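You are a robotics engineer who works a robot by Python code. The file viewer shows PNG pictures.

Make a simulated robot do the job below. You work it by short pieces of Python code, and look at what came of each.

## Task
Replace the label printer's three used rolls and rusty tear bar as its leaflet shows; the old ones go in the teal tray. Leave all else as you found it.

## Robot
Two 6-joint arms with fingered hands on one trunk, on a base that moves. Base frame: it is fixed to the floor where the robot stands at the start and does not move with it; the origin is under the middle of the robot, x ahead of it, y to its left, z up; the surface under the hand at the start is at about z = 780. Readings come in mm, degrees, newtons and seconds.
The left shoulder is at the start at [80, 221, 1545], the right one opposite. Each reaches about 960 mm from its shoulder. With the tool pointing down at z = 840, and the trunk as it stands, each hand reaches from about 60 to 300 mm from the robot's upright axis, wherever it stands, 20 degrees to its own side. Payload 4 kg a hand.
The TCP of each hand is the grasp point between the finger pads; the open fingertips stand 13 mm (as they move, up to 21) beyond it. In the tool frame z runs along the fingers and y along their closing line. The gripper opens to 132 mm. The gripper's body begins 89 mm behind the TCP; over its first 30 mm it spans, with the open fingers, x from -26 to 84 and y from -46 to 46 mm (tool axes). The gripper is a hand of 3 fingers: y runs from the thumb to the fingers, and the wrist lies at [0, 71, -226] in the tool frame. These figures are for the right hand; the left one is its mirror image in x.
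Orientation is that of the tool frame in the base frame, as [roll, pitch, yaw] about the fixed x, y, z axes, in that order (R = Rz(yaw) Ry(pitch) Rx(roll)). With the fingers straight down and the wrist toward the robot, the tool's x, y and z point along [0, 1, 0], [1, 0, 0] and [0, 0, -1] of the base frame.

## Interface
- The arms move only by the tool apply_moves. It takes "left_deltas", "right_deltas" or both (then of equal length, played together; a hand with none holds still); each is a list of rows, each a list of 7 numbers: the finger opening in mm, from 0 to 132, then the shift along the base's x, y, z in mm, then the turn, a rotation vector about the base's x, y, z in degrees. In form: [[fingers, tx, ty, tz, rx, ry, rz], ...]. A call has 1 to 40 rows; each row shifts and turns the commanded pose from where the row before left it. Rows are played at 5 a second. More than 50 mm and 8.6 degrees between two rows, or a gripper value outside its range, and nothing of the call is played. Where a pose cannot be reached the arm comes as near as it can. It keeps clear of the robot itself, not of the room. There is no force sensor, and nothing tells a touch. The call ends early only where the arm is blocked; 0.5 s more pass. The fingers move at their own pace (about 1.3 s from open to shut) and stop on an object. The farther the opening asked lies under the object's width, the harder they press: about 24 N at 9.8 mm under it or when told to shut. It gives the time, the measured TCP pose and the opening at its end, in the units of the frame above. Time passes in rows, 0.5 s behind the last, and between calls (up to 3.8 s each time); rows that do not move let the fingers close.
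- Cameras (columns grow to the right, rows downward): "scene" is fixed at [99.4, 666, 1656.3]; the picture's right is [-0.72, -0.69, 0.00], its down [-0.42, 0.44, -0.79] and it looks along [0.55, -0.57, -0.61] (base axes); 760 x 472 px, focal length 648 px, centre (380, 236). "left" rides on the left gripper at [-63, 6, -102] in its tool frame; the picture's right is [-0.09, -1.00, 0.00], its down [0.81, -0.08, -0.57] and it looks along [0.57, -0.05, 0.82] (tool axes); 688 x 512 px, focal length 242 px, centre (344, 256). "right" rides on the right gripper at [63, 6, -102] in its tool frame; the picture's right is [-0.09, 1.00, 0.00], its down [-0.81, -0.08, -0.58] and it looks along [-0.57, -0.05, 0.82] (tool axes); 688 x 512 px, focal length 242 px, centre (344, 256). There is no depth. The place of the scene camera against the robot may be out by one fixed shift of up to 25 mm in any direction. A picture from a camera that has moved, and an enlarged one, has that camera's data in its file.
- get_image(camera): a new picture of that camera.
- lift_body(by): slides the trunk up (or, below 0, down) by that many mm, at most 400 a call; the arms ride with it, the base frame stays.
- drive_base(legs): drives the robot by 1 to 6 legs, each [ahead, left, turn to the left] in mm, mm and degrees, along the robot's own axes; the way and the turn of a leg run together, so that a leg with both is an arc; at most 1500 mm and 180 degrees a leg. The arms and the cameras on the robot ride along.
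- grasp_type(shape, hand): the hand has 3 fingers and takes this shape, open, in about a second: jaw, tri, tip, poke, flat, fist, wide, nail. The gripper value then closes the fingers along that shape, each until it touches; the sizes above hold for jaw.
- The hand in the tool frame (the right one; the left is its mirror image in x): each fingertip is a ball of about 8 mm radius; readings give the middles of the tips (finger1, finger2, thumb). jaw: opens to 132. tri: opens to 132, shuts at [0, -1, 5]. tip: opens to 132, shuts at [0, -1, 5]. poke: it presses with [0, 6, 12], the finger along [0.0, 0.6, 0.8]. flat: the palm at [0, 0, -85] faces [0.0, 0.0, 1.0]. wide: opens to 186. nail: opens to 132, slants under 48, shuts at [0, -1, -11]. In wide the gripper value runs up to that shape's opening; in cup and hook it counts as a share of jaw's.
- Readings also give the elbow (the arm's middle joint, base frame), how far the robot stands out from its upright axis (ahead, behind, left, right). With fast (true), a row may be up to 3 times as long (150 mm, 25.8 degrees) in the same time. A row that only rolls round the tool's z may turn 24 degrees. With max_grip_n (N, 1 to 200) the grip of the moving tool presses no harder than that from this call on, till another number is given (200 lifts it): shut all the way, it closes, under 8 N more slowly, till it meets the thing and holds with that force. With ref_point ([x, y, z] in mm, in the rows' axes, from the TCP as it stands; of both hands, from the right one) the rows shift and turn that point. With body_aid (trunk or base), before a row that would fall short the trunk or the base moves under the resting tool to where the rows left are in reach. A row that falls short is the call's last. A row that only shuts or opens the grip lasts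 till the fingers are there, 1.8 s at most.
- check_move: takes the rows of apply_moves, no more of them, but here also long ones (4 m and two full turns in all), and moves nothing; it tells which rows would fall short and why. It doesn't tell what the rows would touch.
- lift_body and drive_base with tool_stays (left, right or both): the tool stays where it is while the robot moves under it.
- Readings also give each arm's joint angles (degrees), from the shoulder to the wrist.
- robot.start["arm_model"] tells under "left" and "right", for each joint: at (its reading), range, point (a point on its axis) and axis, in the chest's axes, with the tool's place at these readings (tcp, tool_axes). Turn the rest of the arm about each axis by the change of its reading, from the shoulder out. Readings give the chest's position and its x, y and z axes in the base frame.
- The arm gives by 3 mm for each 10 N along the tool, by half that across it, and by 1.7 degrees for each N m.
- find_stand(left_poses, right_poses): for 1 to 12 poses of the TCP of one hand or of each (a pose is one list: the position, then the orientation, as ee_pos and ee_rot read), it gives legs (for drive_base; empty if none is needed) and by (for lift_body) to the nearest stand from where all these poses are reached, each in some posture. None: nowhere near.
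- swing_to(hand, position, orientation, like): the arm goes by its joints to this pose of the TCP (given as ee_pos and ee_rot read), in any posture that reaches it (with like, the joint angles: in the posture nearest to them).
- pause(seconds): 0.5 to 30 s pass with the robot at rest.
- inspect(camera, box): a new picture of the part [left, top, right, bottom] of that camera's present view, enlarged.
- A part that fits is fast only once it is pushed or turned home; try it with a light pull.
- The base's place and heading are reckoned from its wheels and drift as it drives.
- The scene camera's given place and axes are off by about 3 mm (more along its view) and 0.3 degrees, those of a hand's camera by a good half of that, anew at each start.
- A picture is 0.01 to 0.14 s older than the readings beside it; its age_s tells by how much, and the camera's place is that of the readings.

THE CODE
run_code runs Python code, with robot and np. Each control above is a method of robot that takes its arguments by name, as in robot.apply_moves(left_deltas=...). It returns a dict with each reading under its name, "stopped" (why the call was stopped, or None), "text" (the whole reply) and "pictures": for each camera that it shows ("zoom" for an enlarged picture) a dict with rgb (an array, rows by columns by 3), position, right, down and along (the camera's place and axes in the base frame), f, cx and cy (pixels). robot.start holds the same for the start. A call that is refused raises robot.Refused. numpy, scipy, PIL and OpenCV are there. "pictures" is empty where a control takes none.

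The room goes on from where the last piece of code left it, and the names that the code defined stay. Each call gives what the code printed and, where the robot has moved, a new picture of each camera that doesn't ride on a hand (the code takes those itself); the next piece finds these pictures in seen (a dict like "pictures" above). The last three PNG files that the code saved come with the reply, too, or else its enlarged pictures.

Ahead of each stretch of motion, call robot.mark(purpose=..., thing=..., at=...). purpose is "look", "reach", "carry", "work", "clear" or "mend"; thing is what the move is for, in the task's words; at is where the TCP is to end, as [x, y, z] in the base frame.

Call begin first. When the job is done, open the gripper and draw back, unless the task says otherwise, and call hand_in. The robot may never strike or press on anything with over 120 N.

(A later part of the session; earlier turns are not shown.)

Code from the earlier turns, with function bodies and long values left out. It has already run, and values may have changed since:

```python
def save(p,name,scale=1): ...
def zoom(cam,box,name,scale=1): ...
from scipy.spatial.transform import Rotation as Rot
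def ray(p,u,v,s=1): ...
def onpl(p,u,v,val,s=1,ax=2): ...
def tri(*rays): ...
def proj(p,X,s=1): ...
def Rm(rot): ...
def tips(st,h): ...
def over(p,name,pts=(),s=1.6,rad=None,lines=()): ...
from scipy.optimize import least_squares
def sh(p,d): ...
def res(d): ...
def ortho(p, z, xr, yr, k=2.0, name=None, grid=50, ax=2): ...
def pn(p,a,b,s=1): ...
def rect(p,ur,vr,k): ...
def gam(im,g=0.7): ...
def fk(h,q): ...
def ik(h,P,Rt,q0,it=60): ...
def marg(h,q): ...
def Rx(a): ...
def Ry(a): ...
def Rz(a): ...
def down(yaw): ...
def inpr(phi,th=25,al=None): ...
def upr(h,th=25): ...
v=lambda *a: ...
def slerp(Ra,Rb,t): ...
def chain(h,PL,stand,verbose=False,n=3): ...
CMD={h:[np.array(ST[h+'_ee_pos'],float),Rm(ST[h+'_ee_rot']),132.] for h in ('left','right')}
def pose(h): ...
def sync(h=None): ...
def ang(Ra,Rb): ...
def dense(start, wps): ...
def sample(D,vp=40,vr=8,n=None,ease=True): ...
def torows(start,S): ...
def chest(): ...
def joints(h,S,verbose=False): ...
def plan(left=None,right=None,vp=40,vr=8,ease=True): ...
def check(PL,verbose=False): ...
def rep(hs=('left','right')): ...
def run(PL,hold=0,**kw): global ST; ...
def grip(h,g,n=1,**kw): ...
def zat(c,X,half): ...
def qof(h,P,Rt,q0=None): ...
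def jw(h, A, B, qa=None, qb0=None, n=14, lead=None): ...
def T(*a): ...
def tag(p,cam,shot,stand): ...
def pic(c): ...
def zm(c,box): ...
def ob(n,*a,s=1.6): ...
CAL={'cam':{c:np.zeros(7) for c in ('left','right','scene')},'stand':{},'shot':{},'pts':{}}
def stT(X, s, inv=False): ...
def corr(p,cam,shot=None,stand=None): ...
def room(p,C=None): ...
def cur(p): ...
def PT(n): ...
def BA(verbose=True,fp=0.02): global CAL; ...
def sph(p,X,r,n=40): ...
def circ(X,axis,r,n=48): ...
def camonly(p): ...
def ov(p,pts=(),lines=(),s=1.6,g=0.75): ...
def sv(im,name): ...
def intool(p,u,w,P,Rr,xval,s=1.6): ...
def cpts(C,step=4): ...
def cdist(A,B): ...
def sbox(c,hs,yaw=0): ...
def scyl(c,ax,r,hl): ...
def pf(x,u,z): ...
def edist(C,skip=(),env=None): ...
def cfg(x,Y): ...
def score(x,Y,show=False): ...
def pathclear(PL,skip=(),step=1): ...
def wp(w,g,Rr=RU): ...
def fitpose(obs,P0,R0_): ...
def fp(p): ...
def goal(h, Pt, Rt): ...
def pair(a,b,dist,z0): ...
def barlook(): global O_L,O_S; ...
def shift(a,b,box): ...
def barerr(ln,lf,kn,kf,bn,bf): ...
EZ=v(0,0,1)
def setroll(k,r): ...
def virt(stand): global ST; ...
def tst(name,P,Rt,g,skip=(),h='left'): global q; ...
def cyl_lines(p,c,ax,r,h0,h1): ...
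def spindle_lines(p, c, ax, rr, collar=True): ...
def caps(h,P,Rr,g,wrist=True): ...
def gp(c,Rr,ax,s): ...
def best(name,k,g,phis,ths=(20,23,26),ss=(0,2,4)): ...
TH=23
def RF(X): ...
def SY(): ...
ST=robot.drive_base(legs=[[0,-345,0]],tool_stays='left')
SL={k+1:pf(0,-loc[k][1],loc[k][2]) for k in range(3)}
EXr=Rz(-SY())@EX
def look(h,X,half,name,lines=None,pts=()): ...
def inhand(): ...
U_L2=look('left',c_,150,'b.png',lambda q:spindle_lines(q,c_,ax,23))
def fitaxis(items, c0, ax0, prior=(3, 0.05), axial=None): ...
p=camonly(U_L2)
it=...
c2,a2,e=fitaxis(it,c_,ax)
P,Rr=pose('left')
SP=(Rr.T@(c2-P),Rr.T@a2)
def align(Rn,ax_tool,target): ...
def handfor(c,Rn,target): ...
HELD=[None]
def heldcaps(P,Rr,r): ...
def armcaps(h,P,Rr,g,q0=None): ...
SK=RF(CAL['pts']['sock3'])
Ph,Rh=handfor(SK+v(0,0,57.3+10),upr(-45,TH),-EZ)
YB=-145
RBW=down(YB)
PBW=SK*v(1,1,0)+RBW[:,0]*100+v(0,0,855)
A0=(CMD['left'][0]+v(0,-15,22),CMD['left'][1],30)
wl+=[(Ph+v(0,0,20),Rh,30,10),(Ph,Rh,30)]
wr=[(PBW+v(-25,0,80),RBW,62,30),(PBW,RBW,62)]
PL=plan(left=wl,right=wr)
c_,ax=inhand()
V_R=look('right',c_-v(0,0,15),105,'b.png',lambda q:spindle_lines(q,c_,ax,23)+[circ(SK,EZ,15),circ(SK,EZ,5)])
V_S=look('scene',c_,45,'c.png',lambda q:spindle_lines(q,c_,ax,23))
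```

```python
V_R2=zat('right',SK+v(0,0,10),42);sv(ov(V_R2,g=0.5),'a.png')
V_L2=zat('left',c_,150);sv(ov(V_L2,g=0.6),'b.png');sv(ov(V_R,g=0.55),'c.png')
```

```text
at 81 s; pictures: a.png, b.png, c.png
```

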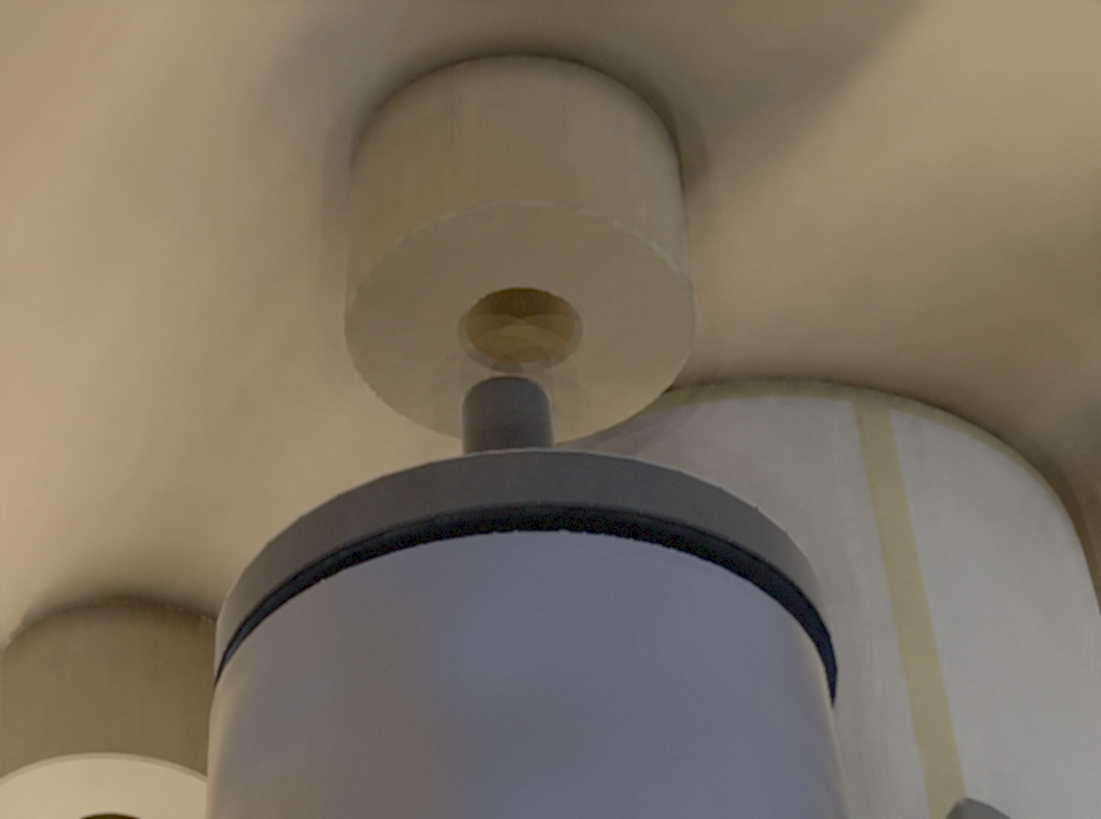

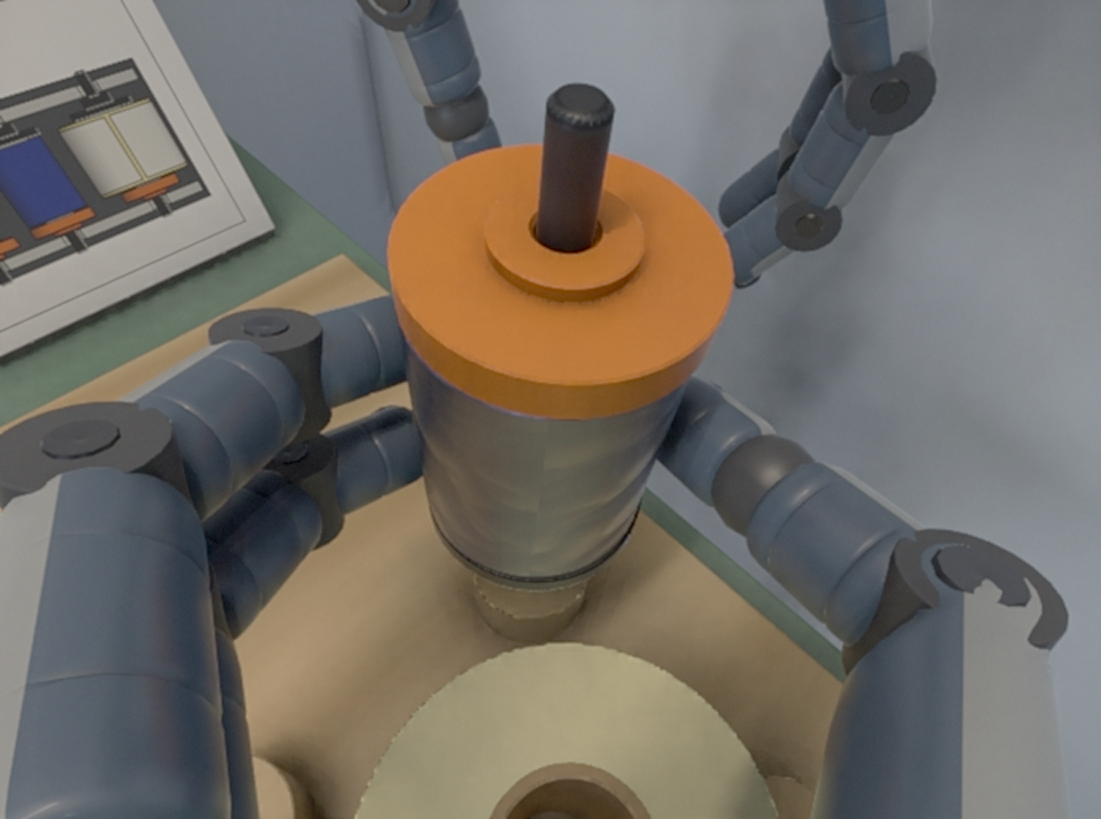

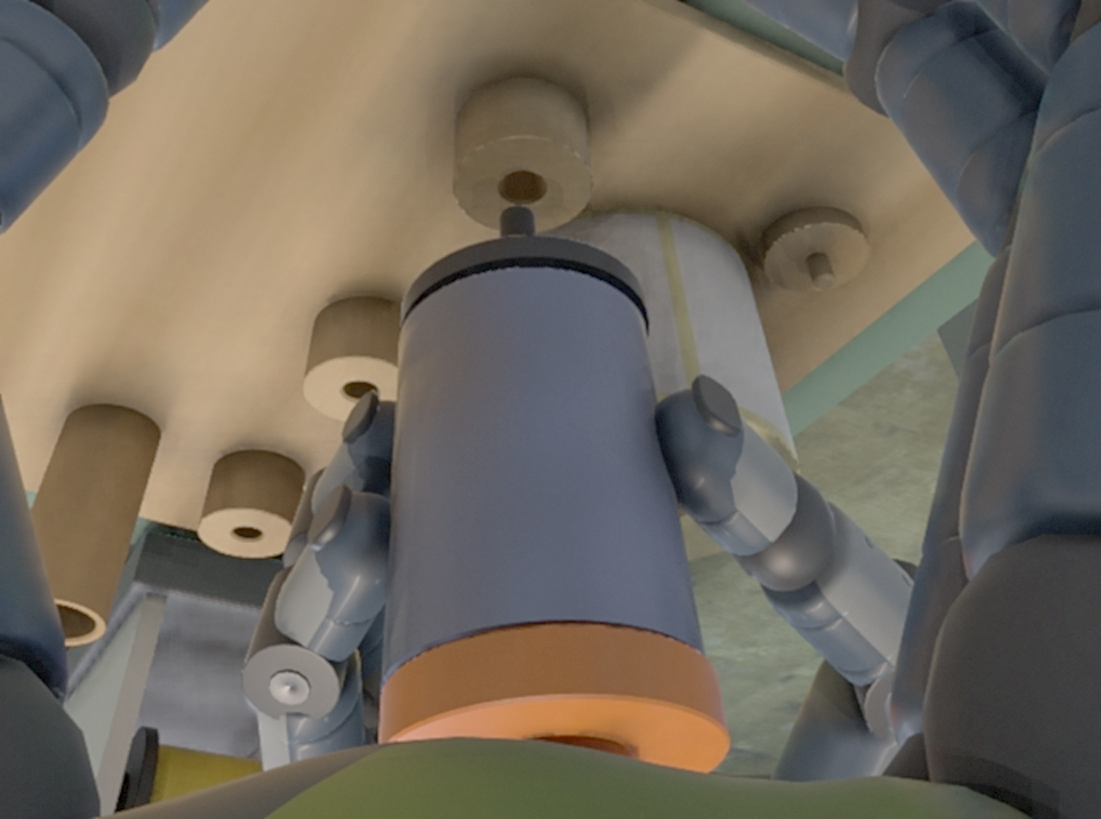

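```python
import inspect as I_
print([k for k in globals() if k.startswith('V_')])
c0,a0=inhand();print(c0,a0)
pR2,pR,pL2,pS=camonly(V_R2),camonly(V_R),camonly(V_L2),cur(V_S)
items=[(pR2,462,420,'sil',0,4),(pR2,552,420,'sil',0,4),(pR2,507,376,'circ',57.3,3.6),(pR2,525,449,'circ',33,23.7),(pR2,216,640,'sil',0,23.7),(pR2,837,680,'sil',0,23.7),
(pR,560,622,'circ',-29,23.7),(pR,570,694,'circ',-36.5,23.7),(pR,381,700,'sil',0,23.7),(pR,727,740,'sil',0,23.7),
(pL2,580,99,'pt',-57.3,0),(pL2,388,255,'circ',-36.5,23.7),(pL2,733,275,'circ',-36.5,23.7),(pL2,570,385,'circ',-36.5,23.7),(pL2,555,144,'circ',-36.5,23.7),(pL2,535,586,'circ',27,23.7),
(pS,613,209,'pt',-57.3,0)]
c,a,res=fitaxis(items,c0,a0);print(c,a,res.round(1))
print('tip',c+a*57.3,'SK',SK)
print('hole from R2',onpl(pR2,523,327,807.3,1.6) if False else None)
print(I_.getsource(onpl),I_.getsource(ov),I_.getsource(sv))
for nm,p in (('a',pR2),('b',pL2),('c',pR)):
    sv(ov(p,[SK],spindle_lines(p,c,a,23)+[circ(SK,v(0,0,1),5),circ(SK,v(0,0,1),15.5)]),nm+'.png')
```

```text
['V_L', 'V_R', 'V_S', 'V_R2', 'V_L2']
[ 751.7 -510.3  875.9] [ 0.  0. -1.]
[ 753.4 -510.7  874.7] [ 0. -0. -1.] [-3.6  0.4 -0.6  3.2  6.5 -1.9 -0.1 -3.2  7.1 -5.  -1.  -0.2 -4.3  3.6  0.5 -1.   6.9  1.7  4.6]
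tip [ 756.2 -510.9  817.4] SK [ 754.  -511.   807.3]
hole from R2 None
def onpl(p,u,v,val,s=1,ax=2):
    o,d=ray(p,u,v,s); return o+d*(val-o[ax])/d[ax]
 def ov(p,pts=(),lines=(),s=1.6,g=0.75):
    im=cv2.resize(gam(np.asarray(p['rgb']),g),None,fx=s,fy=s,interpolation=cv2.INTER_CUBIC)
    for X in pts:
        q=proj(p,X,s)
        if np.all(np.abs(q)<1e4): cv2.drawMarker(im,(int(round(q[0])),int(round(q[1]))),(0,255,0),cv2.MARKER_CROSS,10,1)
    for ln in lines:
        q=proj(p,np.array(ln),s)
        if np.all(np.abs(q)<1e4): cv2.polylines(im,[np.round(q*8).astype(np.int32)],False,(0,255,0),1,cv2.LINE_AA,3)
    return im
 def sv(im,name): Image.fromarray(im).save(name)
at 81 s; pictures: a.png, b.png, c.png
```

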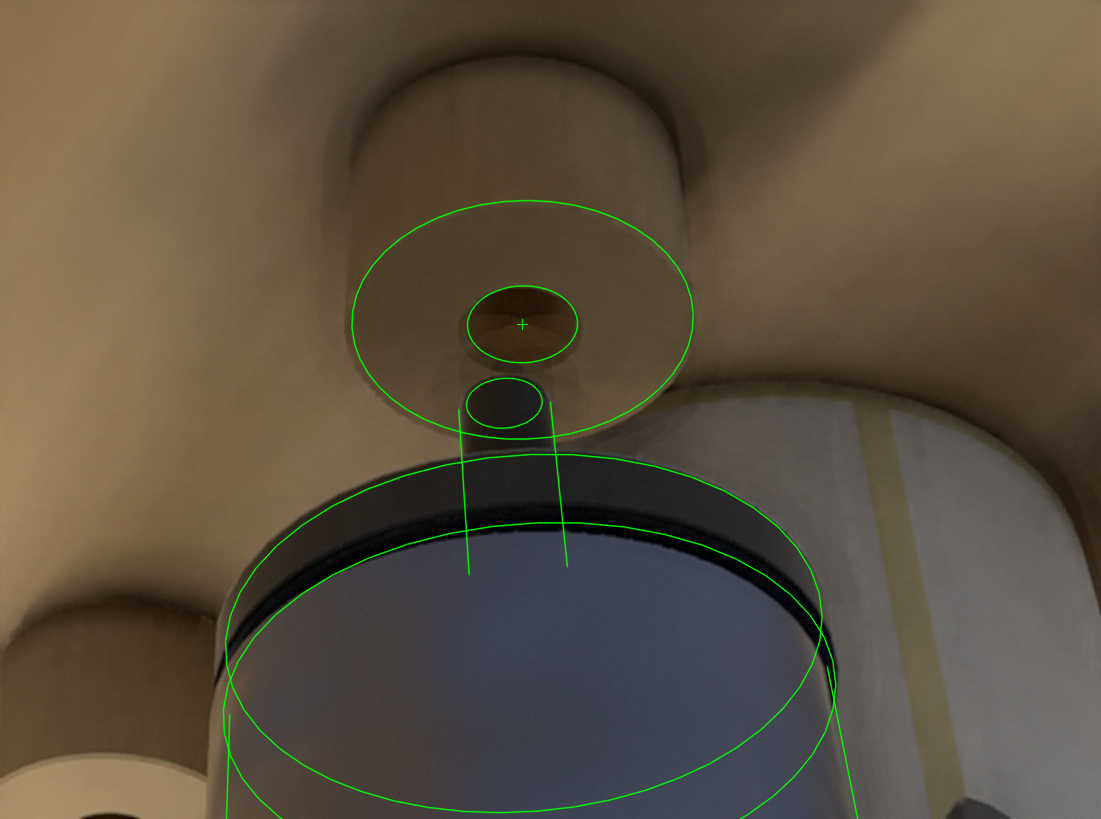

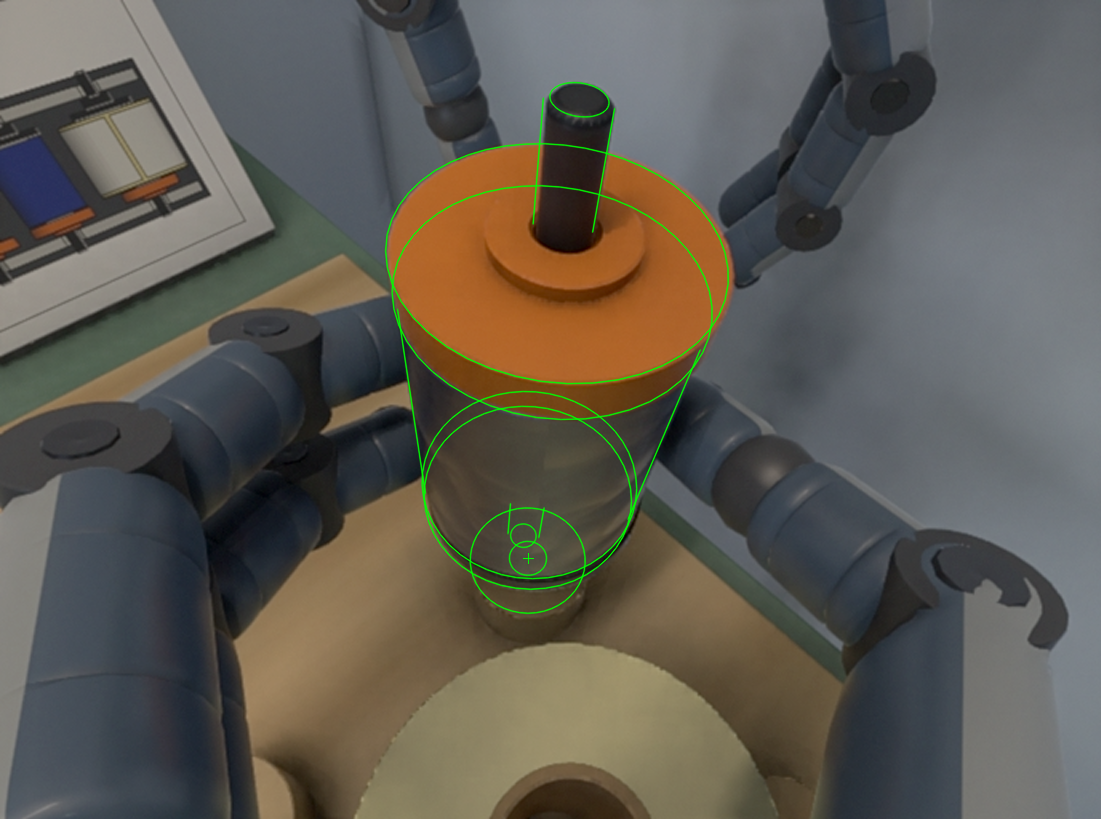

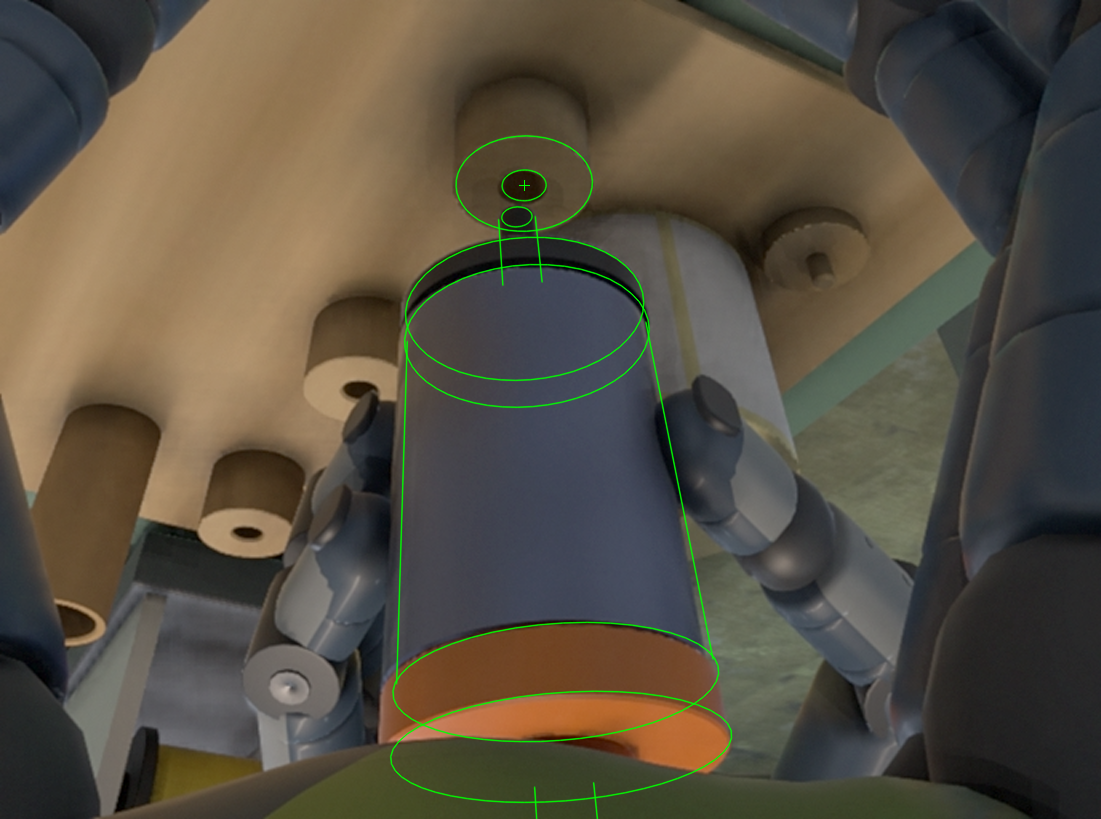

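```python
np.set_printoptions(precision=3,suppress=True)
for Rr_ in (23.7,24.0,24.3,24.6):
    it=[(p,u,w,k,h,(Rr_ if r>20 else r)) for p,u,w,k,h,r in items]
    c,a,res=fitaxis(it,c0,a0);print(Rr_,c,a,'tip',c+a*57.3,'top',c-a*57.3,np.sqrt((res**2).mean()).round(2));print(res.round(1))
P,Rr=pose('left');print(P,SP)
print(pR2['position'],pL2['position'])
```

```text
23.7 [ 753.425 -510.71   874.662] [ 0.048 -0.004 -0.999] tip [ 756.162 -510.927  817.428] top [ 750.689 -510.493  931.896] 3.71
[-3.6  0.4 -0.6  3.2  6.5 -1.9 -0.1 -3.2  7.1 -5.  -1.  -0.2 -4.3  3.6  0.5 -1.   6.9  1.7  4.6]
24.0 [ 753.467 -510.714  874.741] [ 0.047 -0.004 -0.999] tip [ 756.175 -510.948  817.505] top [ 750.76  -510.48   931.976] 3.61
[-3.7  0.4 -0.1  1.1  2.4 -5.7 -0.4 -3.4  5.3 -6.2 -1.4 -1.1 -7.   1.7 -0.8 -2.7  5.8  1.4  4.3]
24.3 [ 753.411 -510.626  874.788] [ 0.046 -0.005 -0.999] tip [ 756.034 -510.929  817.549] top [ 750.788 -510.323  932.027] 4.32
[ -2.3  -0.9   1.    0.2  -0.6 -10.   -0.5  -3.3   3.5  -7.3  -2.6  -1.3 -10.2  -0.1  -3.   -3.8   4.    1.1   4.3]
24.6 [ 753.335 -510.446  874.812] [ 0.045 -0.007 -0.999] tip [ 755.899 -510.837  817.571] top [ 750.77  -510.056  932.053] 5.56
[ -1.5  -1.6   2.4  -0.5  -3.9 -13.7  -0.3  -3.1   1.6  -8.2  -4.2  -0.7 -13.9  -1.6  -6.2  -4.4   1.8   0.6   4.6]
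[ 750.  -509.8  874.4] (array([-1.985,  0.913,  0.943]), array([ 0.931, -0.023,  0.365]))
[ 840.179 -645.566  956.927] [ 700.162 -456.208  970.66 ]
at 81 s; pictures: none, as the robot has not moved
```

```python
it=[(p,u,w,k,h,(23.9 if r>20 else r)) for p,u,w,k,h,r in items]
c,a,res=fitaxis(it,c0,a0)
P,Rr=pose('left');SP=(Rr.T@(c-P),Rr.T@a);print(SP)
DN=v(0,0,-1)
Pt,Rt=handfor(SK+v(0,0,57.3+3),Rr,DN);Pc,Rc_=goal('left',Pt,Rt);print(Pt,Pc-CMD['left'][0])
PL=plan(left=[(Pc,Rc_,30)],vp=5,vr=2);check(PL);pathclear(PL,skip=('sock3',))
robot.mark(purpose='carry',thing='spindle with the used ribbon roll',at=list(map(float,Pt)))
run(PL)
c,a=inhand();print(c+a*57.3,a)
V_R2=look('right',SK+v(0,0,8),50,'a.png',lambda q:spindle_lines(q,c,a,23)+[circ(SK,v(0,0,1),5)])
V_L2=look('left',c-a*20,110,'b.png',lambda q:spindle_lines(q,c,a,23)+[circ(SK,v(0,0,1),15.5)])
```

```text
(array([-1.39 ,  1.818,  2.776]), array([0.917, 0.001, 0.398]))
[ 750.494 -510.09   867.41 ] [ 0.494 -0.29  -6.99 ]
left 2 rows; min margin 58.1 end [-27.823   7.815  64.638  80.208 -56.845   6.221]
every row is in reach
left fingertips at the last pose, as now bent (base frame): [[779.0, -497.0, 874.0], [773.0, -490.0, 852.0], [734.0, -532.0, 864.0]]
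{'left': (13.8, 'white', 'held', 1), 'arms': (np.float64(62.7), 'th_dist', 'fb_dip', 0)}
left [ 751.7 -511.1  865.5] [-178.8   66.3  136.1] w 41.9 | meas-cmd [-1.011 -0.329 -0.565] [ 0.057  0.113 -0.001] | q [-28.2   6.8  66.5  79.6 -56.4   7.2] tips [[-12.2, 28.8, 5.3], [11.8, 28.5, 5.5], [-0.2, -27.4, 3.2]]
t 82.1 stopped None chest [225.4, -347.7, 1460.5]
[ 754.708 -512.16   808.344] [-0.008 -0.003 -1.   ]
at 82 s; pictures: scene, a.png, b.png
```

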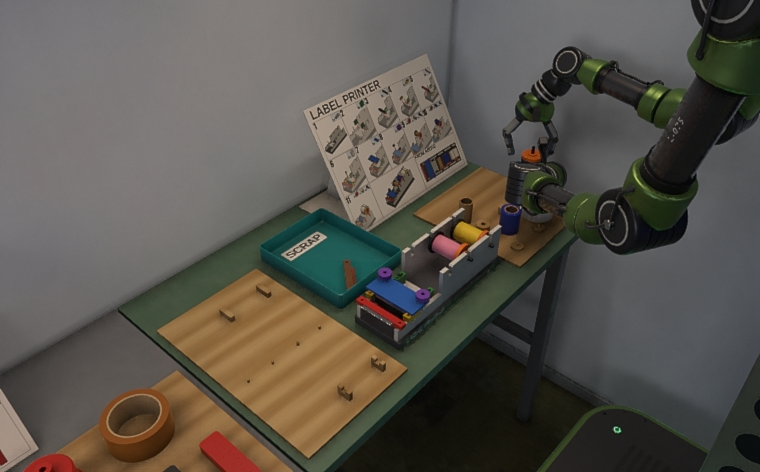

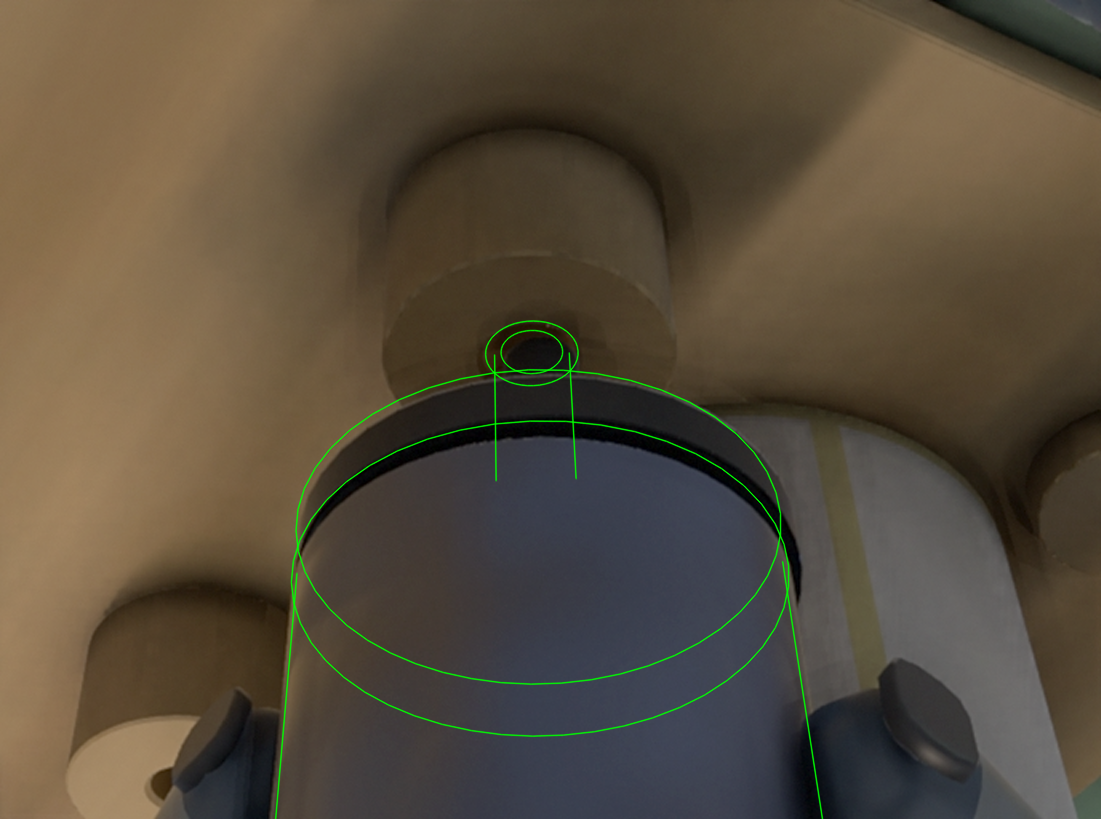

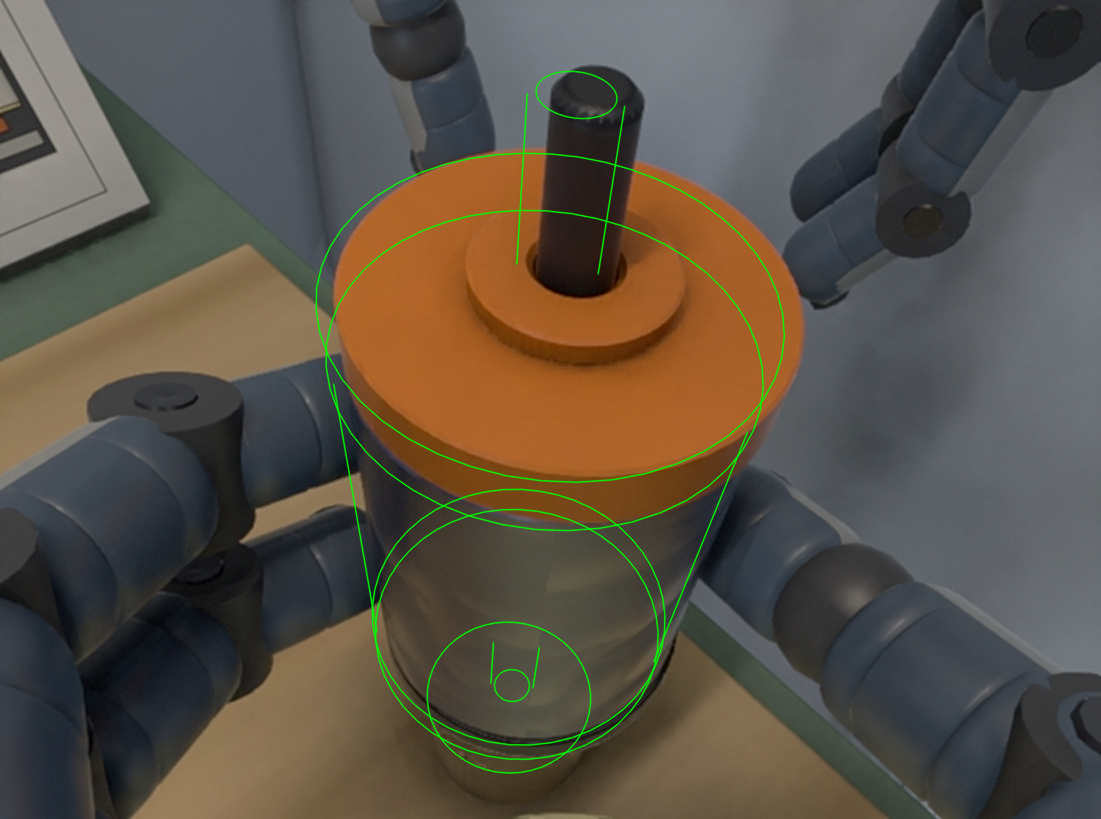

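```python
p=zat('right',SK,22);sv(ov(camonly(p),[],[],g=0.5),'a.png');V_R3=p
sv(ov(camonly(p),[],spindle_lines(camonly(p),c,a,23)+[circ(SK,v(0,0,1),5)],g=0.5),'b.png')
V_R=pic('right');sv(ov(camonly(V_R),[],spindle_lines(camonly(V_R),c,a,23)),'c.png')
```

```text
at 82 s; pictures: a.png, b.png, c.png
```

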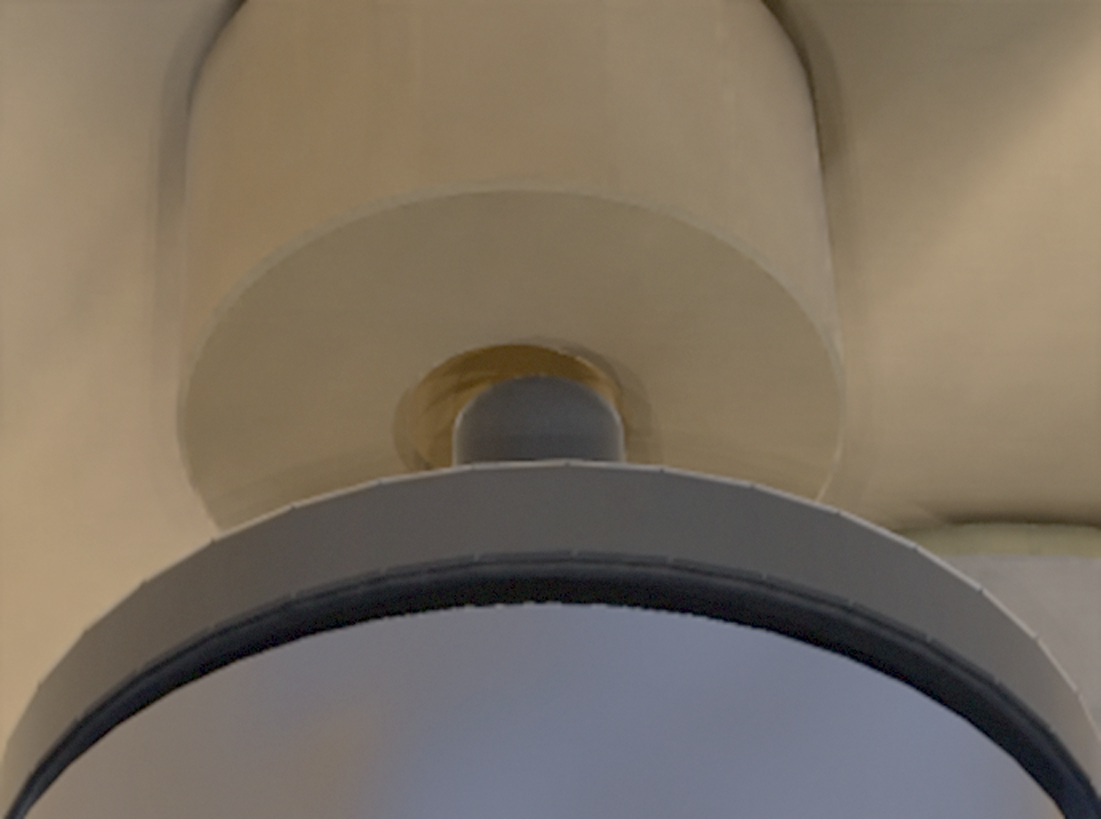

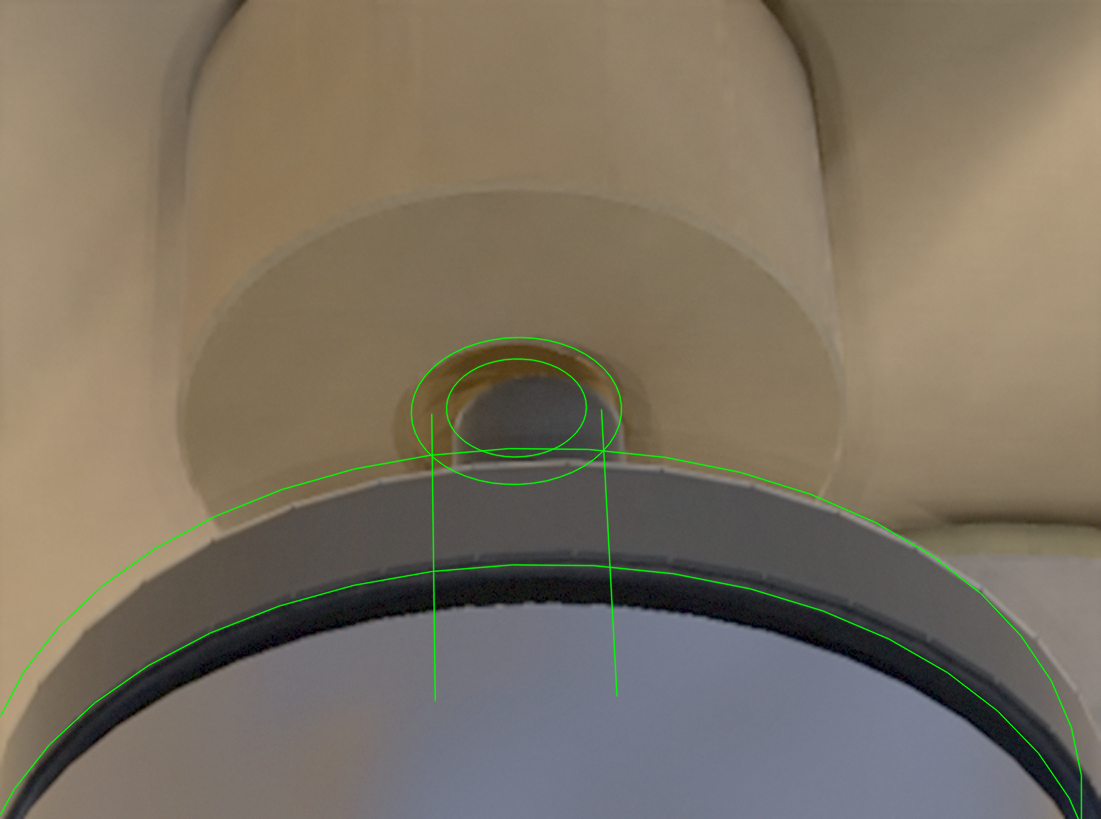

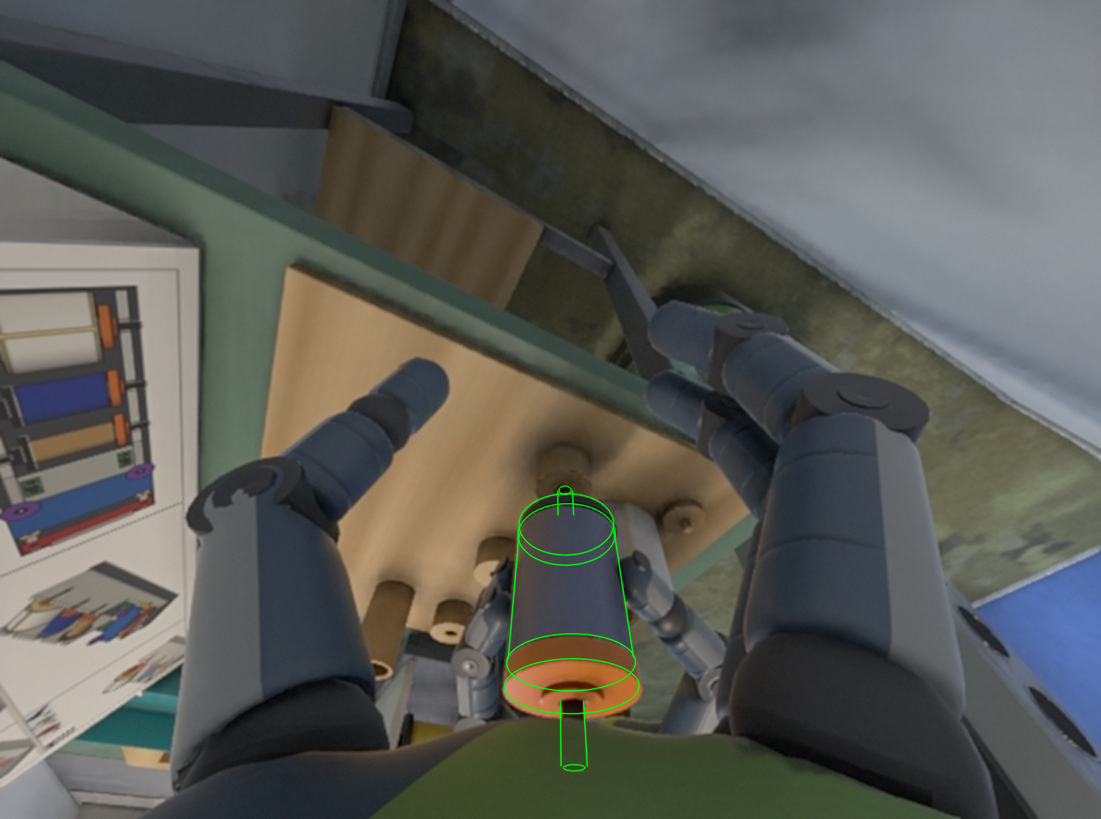

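```python
c,a=inhand();print(c)
Pc=CMD['left'][0];Rc_=CMD['left'][1]
d=v(0.6,0.6,0)
W=[[Pc+d+v(0,0,-1.5),Rc_,30],[Pc+d+v(0,0,-5),Rc_,30],[Pc+d+v(0,0,-11),Rc_,30],[Pc+d+v(0,0,-16),Rc_,30],[Pc+d+v(0,0,-18.3),Rc_,30]]
robot.mark(purpose='carry',thing='spindle with the used ribbon roll',at=list(map(float,W[-1][0])))
run({'left':W})
c,a=inhand();print(c,a)
V_R2=look('right',SK+v(0,0,25),75,'a.png',lambda q:spindle_lines(q,c,a,23)+[circ(SK,v(0,0,1),15.5)])
V_L2=look('left',c-a*20,110,'b.png',lambda q:spindle_lines(q,c,a,23)+[circ(SK,v(0,0,1),15.5)])
```

```text
[ 755.179 -512.006  865.642]
left [ 753.4 -510.3  846.9] [-178.8   66.3  136.1] w 41.9 | meas-cmd [ 0.089 -0.129 -0.865] [ 0.057  0.113 -0.001] | q [-27.9   8.4  61.   82.2 -56.1   2.4] tips [[-12.2, 28.8, 5.3], [11.8, 28.5, 5.5], [-0.2, -27.4, 3.2]]
t 83.5 stopped None chest [225.4, -347.7, 1460.5]
[ 756.879 -511.206  847.042] [-0.008 -0.003 -1.   ]
at 84 s; pictures: scene, a.png, b.png
```

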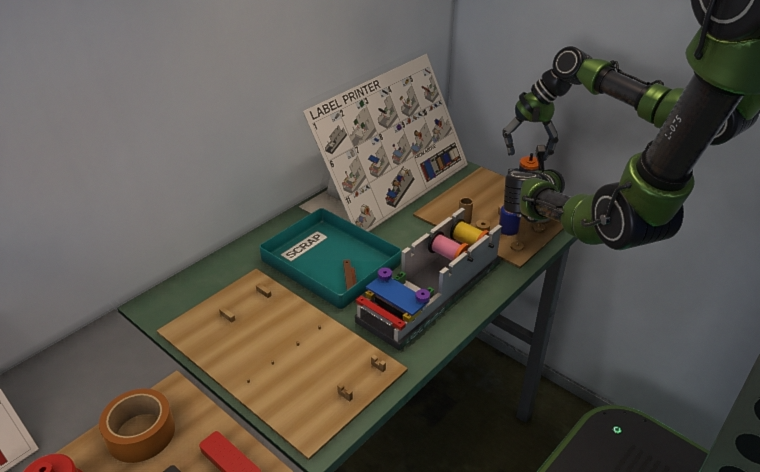

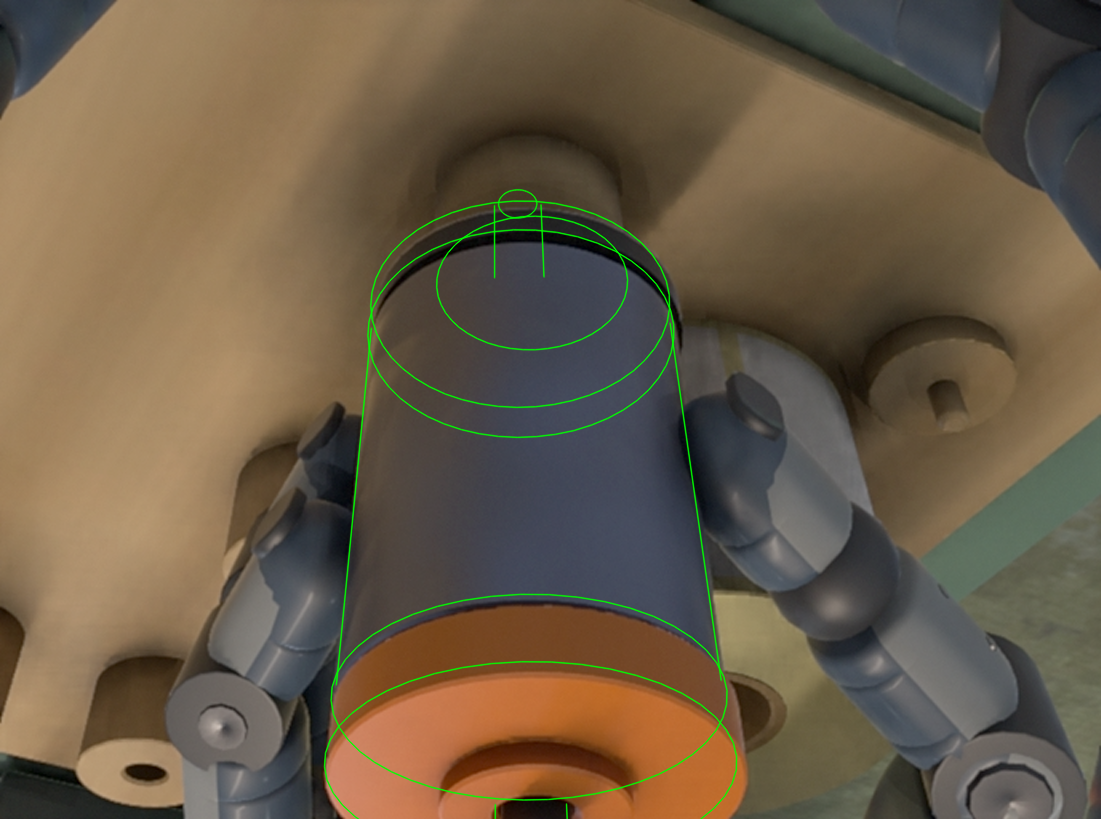

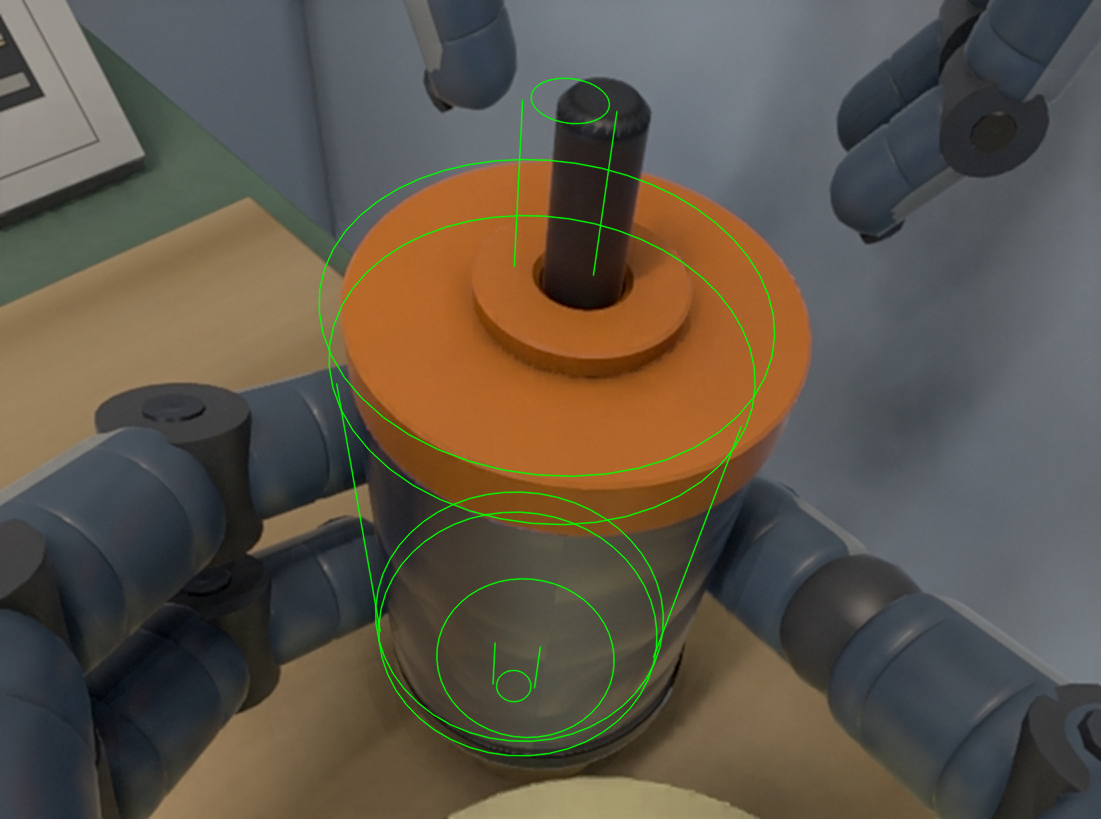

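```python
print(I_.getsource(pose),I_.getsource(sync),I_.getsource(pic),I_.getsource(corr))
r=robot.get_image(camera='left');print(r.keys());print(r['text'][:1500])
p=r['pictures']['left'];P,Rr=pose('left')
print(Rr.T@(np.array(p['position'])-P))
for q in (V_L2,pL2): print(q['position'])
```

```text
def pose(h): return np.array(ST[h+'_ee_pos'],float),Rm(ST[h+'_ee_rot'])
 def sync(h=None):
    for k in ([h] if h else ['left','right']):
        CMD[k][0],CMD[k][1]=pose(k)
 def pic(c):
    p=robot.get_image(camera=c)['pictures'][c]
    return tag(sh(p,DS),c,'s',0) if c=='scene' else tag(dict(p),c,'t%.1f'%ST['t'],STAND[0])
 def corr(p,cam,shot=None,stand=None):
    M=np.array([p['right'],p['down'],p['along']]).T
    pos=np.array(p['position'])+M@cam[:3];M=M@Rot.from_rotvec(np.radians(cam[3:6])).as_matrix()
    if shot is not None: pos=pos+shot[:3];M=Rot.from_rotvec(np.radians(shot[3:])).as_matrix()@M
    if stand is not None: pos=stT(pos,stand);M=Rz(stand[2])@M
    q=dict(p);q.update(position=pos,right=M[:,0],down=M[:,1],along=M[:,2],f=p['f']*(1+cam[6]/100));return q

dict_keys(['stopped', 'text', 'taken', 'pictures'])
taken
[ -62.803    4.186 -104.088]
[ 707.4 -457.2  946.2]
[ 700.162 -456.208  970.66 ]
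at 84 s; pictures: none, as the robot has not moved
```

```python
print(ST['left_ee_pos'],ST['left_ee_rot'],ST['left_joint angles'])
r=robot.pause(seconds=0.5)
print(r['left_ee_pos'],r['left_ee_rot'],r['left_joint angles'],r['right_ee_pos'])
P2,R2=np.array(r['left_ee_pos']),Rm(r['left_ee_rot'])
p=robot.get_image(camera='left')['pictures']['left'];print(p['position'],R2.T@(np.array(p['position'])-P2))
p=robot.get_image(camera='right')['pictures']['right'];print(p['position'],Rm(r['right_ee_rot']).T@(np.array(p['position'])-np.array(r['right_ee_pos'])))
print(CMD['left'][0])
```

```text
[753.4, -510.3, 846.9] [-178.8, 66.3, 136.1] [-27.9, 8.4, 0.0, 61.0, 82.2, -56.1, 2.4]
[753.5, -510.1, 846.9] [-178.8, 66.3, 136.1] [-27.9, 8.3, 0.0, 61.0, 82.1, -56.1, 2.5] [809.4, -592.7, 856.3]
[ 707.5 -457.   946.3] [ -62.895    4.185 -104.128]
[ 842.7 -646.9  958.9] [  63.491    3.921 -102.6  ]
[ 753.311 -510.171  847.765]
at 84 s; pictures: scene
```

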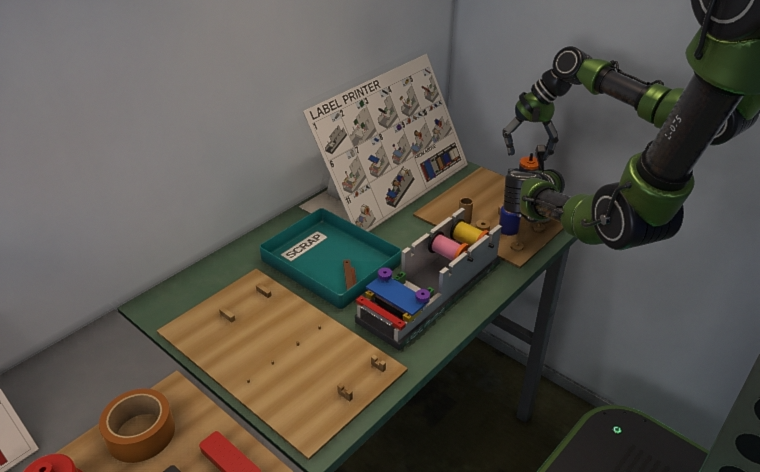

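```python
print(CAL['cam'])
def camfromtool(h): pass
Mn=np.array([[-0.09,-1,0],[0.81,-0.08,-0.57],[0.57,-0.05,0.82]]).T
for q,P in ((pL2,v(750,-509.8,874.4)),(camonly(V_L2),v(753.4,-510.3,846.9))):
    M=np.array([q['right'],q['down'],q['along']]).T
    print(M.T@(P-q['position']))
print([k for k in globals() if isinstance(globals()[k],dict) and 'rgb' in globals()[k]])
```

```text
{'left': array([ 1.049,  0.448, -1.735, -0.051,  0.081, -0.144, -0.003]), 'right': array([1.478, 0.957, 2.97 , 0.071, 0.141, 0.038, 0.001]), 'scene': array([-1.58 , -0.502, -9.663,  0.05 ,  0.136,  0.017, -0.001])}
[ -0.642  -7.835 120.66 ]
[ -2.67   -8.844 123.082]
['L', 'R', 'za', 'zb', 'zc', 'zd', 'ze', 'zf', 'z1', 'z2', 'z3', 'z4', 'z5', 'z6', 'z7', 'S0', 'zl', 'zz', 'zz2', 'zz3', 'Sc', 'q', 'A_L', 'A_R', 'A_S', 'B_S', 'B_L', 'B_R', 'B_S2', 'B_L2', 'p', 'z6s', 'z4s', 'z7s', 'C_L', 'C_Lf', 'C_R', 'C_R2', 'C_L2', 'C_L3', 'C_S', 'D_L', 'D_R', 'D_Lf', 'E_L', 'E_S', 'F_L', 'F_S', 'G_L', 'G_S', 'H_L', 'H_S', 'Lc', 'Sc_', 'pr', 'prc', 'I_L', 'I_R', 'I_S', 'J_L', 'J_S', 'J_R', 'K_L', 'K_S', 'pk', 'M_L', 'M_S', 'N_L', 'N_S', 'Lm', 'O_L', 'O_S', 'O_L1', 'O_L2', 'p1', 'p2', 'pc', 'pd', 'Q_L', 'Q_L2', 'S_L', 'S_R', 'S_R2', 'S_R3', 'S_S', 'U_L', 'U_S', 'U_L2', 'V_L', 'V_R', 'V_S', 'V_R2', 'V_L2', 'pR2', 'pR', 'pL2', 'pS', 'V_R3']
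at 84 s; pictures: none, as the robot has not moved
```

```python
pf=camonly(pic('left'));Mf=np.array([pf['right'],pf['down'],pf['along']]).T
print(V_L2['right'],pf['right'],V_L2['f'],V_L2['cx'],V_L2['cy'],pL2['f'],pL2['cx'],pL2['cy'])
for q,u,w in ((pL2,580,99),(camonly(V_L2),603,100)):
    M=np.array([q['right'],q['down'],q['along']]).T;o,d=ray(q,u,w,1.6);d=M.T@d;print(d/np.linalg.norm(d)*70)
qL,qR=camonly(V_L2),camonly(V_R2)
items=[(qL,603,100,'pt',-57.3,0),(qL,341,320,'circ',-36.5,23.9),(qL,811,338,'circ',-36.5,23.9),(qL,590,489,'circ',-36.5,23.9),(qL,540,160,'circ',-36.5,23.9),(qL,590,535,'circ',-29,23.9),(qL,545,766,'circ',27,23.9),
(qR,535,604,'circ',-29,23.9),(qR,537,672,'circ',-36.5,23.9),(qR,326,770,'sil',0,23.9),(qR,747,760,'sil',0,23.9),(qR,527,210,'circ',33,23.9),(qR,683,335,'sil',0,23.9)]
c0,a0=inhand();c,a,res=fitaxis(items,c0,a0);print(c,a,res.round(1),'tip',c+a*57.3,'top',c-a*57.3)
sv(ov(qL,[],spindle_lines(qL,c,a,0)),'a.png');sv(ov(qR,[],spindle_lines(qR,c,a,0)),'b.png')
```

```text
[-0.676 -0.731  0.092] [-0.675 -0.732  0.095] 562.6 351.0 369.9 413.088365931289 344.9 288.4
[  2.579 -33.663  61.32 ]
[  2.802 -33.549  61.373]
[ 754.462 -510.799  848.149] [ 0.     0.021 -1.   ] [  0.4   0.4  -7.2   8.7   2.2  -0.1  -1.   11.6   0.1  -0.7  13.3 -11.1   2.3  -1.2] tip [ 754.478 -509.608  790.861] top [ 754.447 -511.991  905.436]
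at 84 s; pictures: a.png, b.png
```

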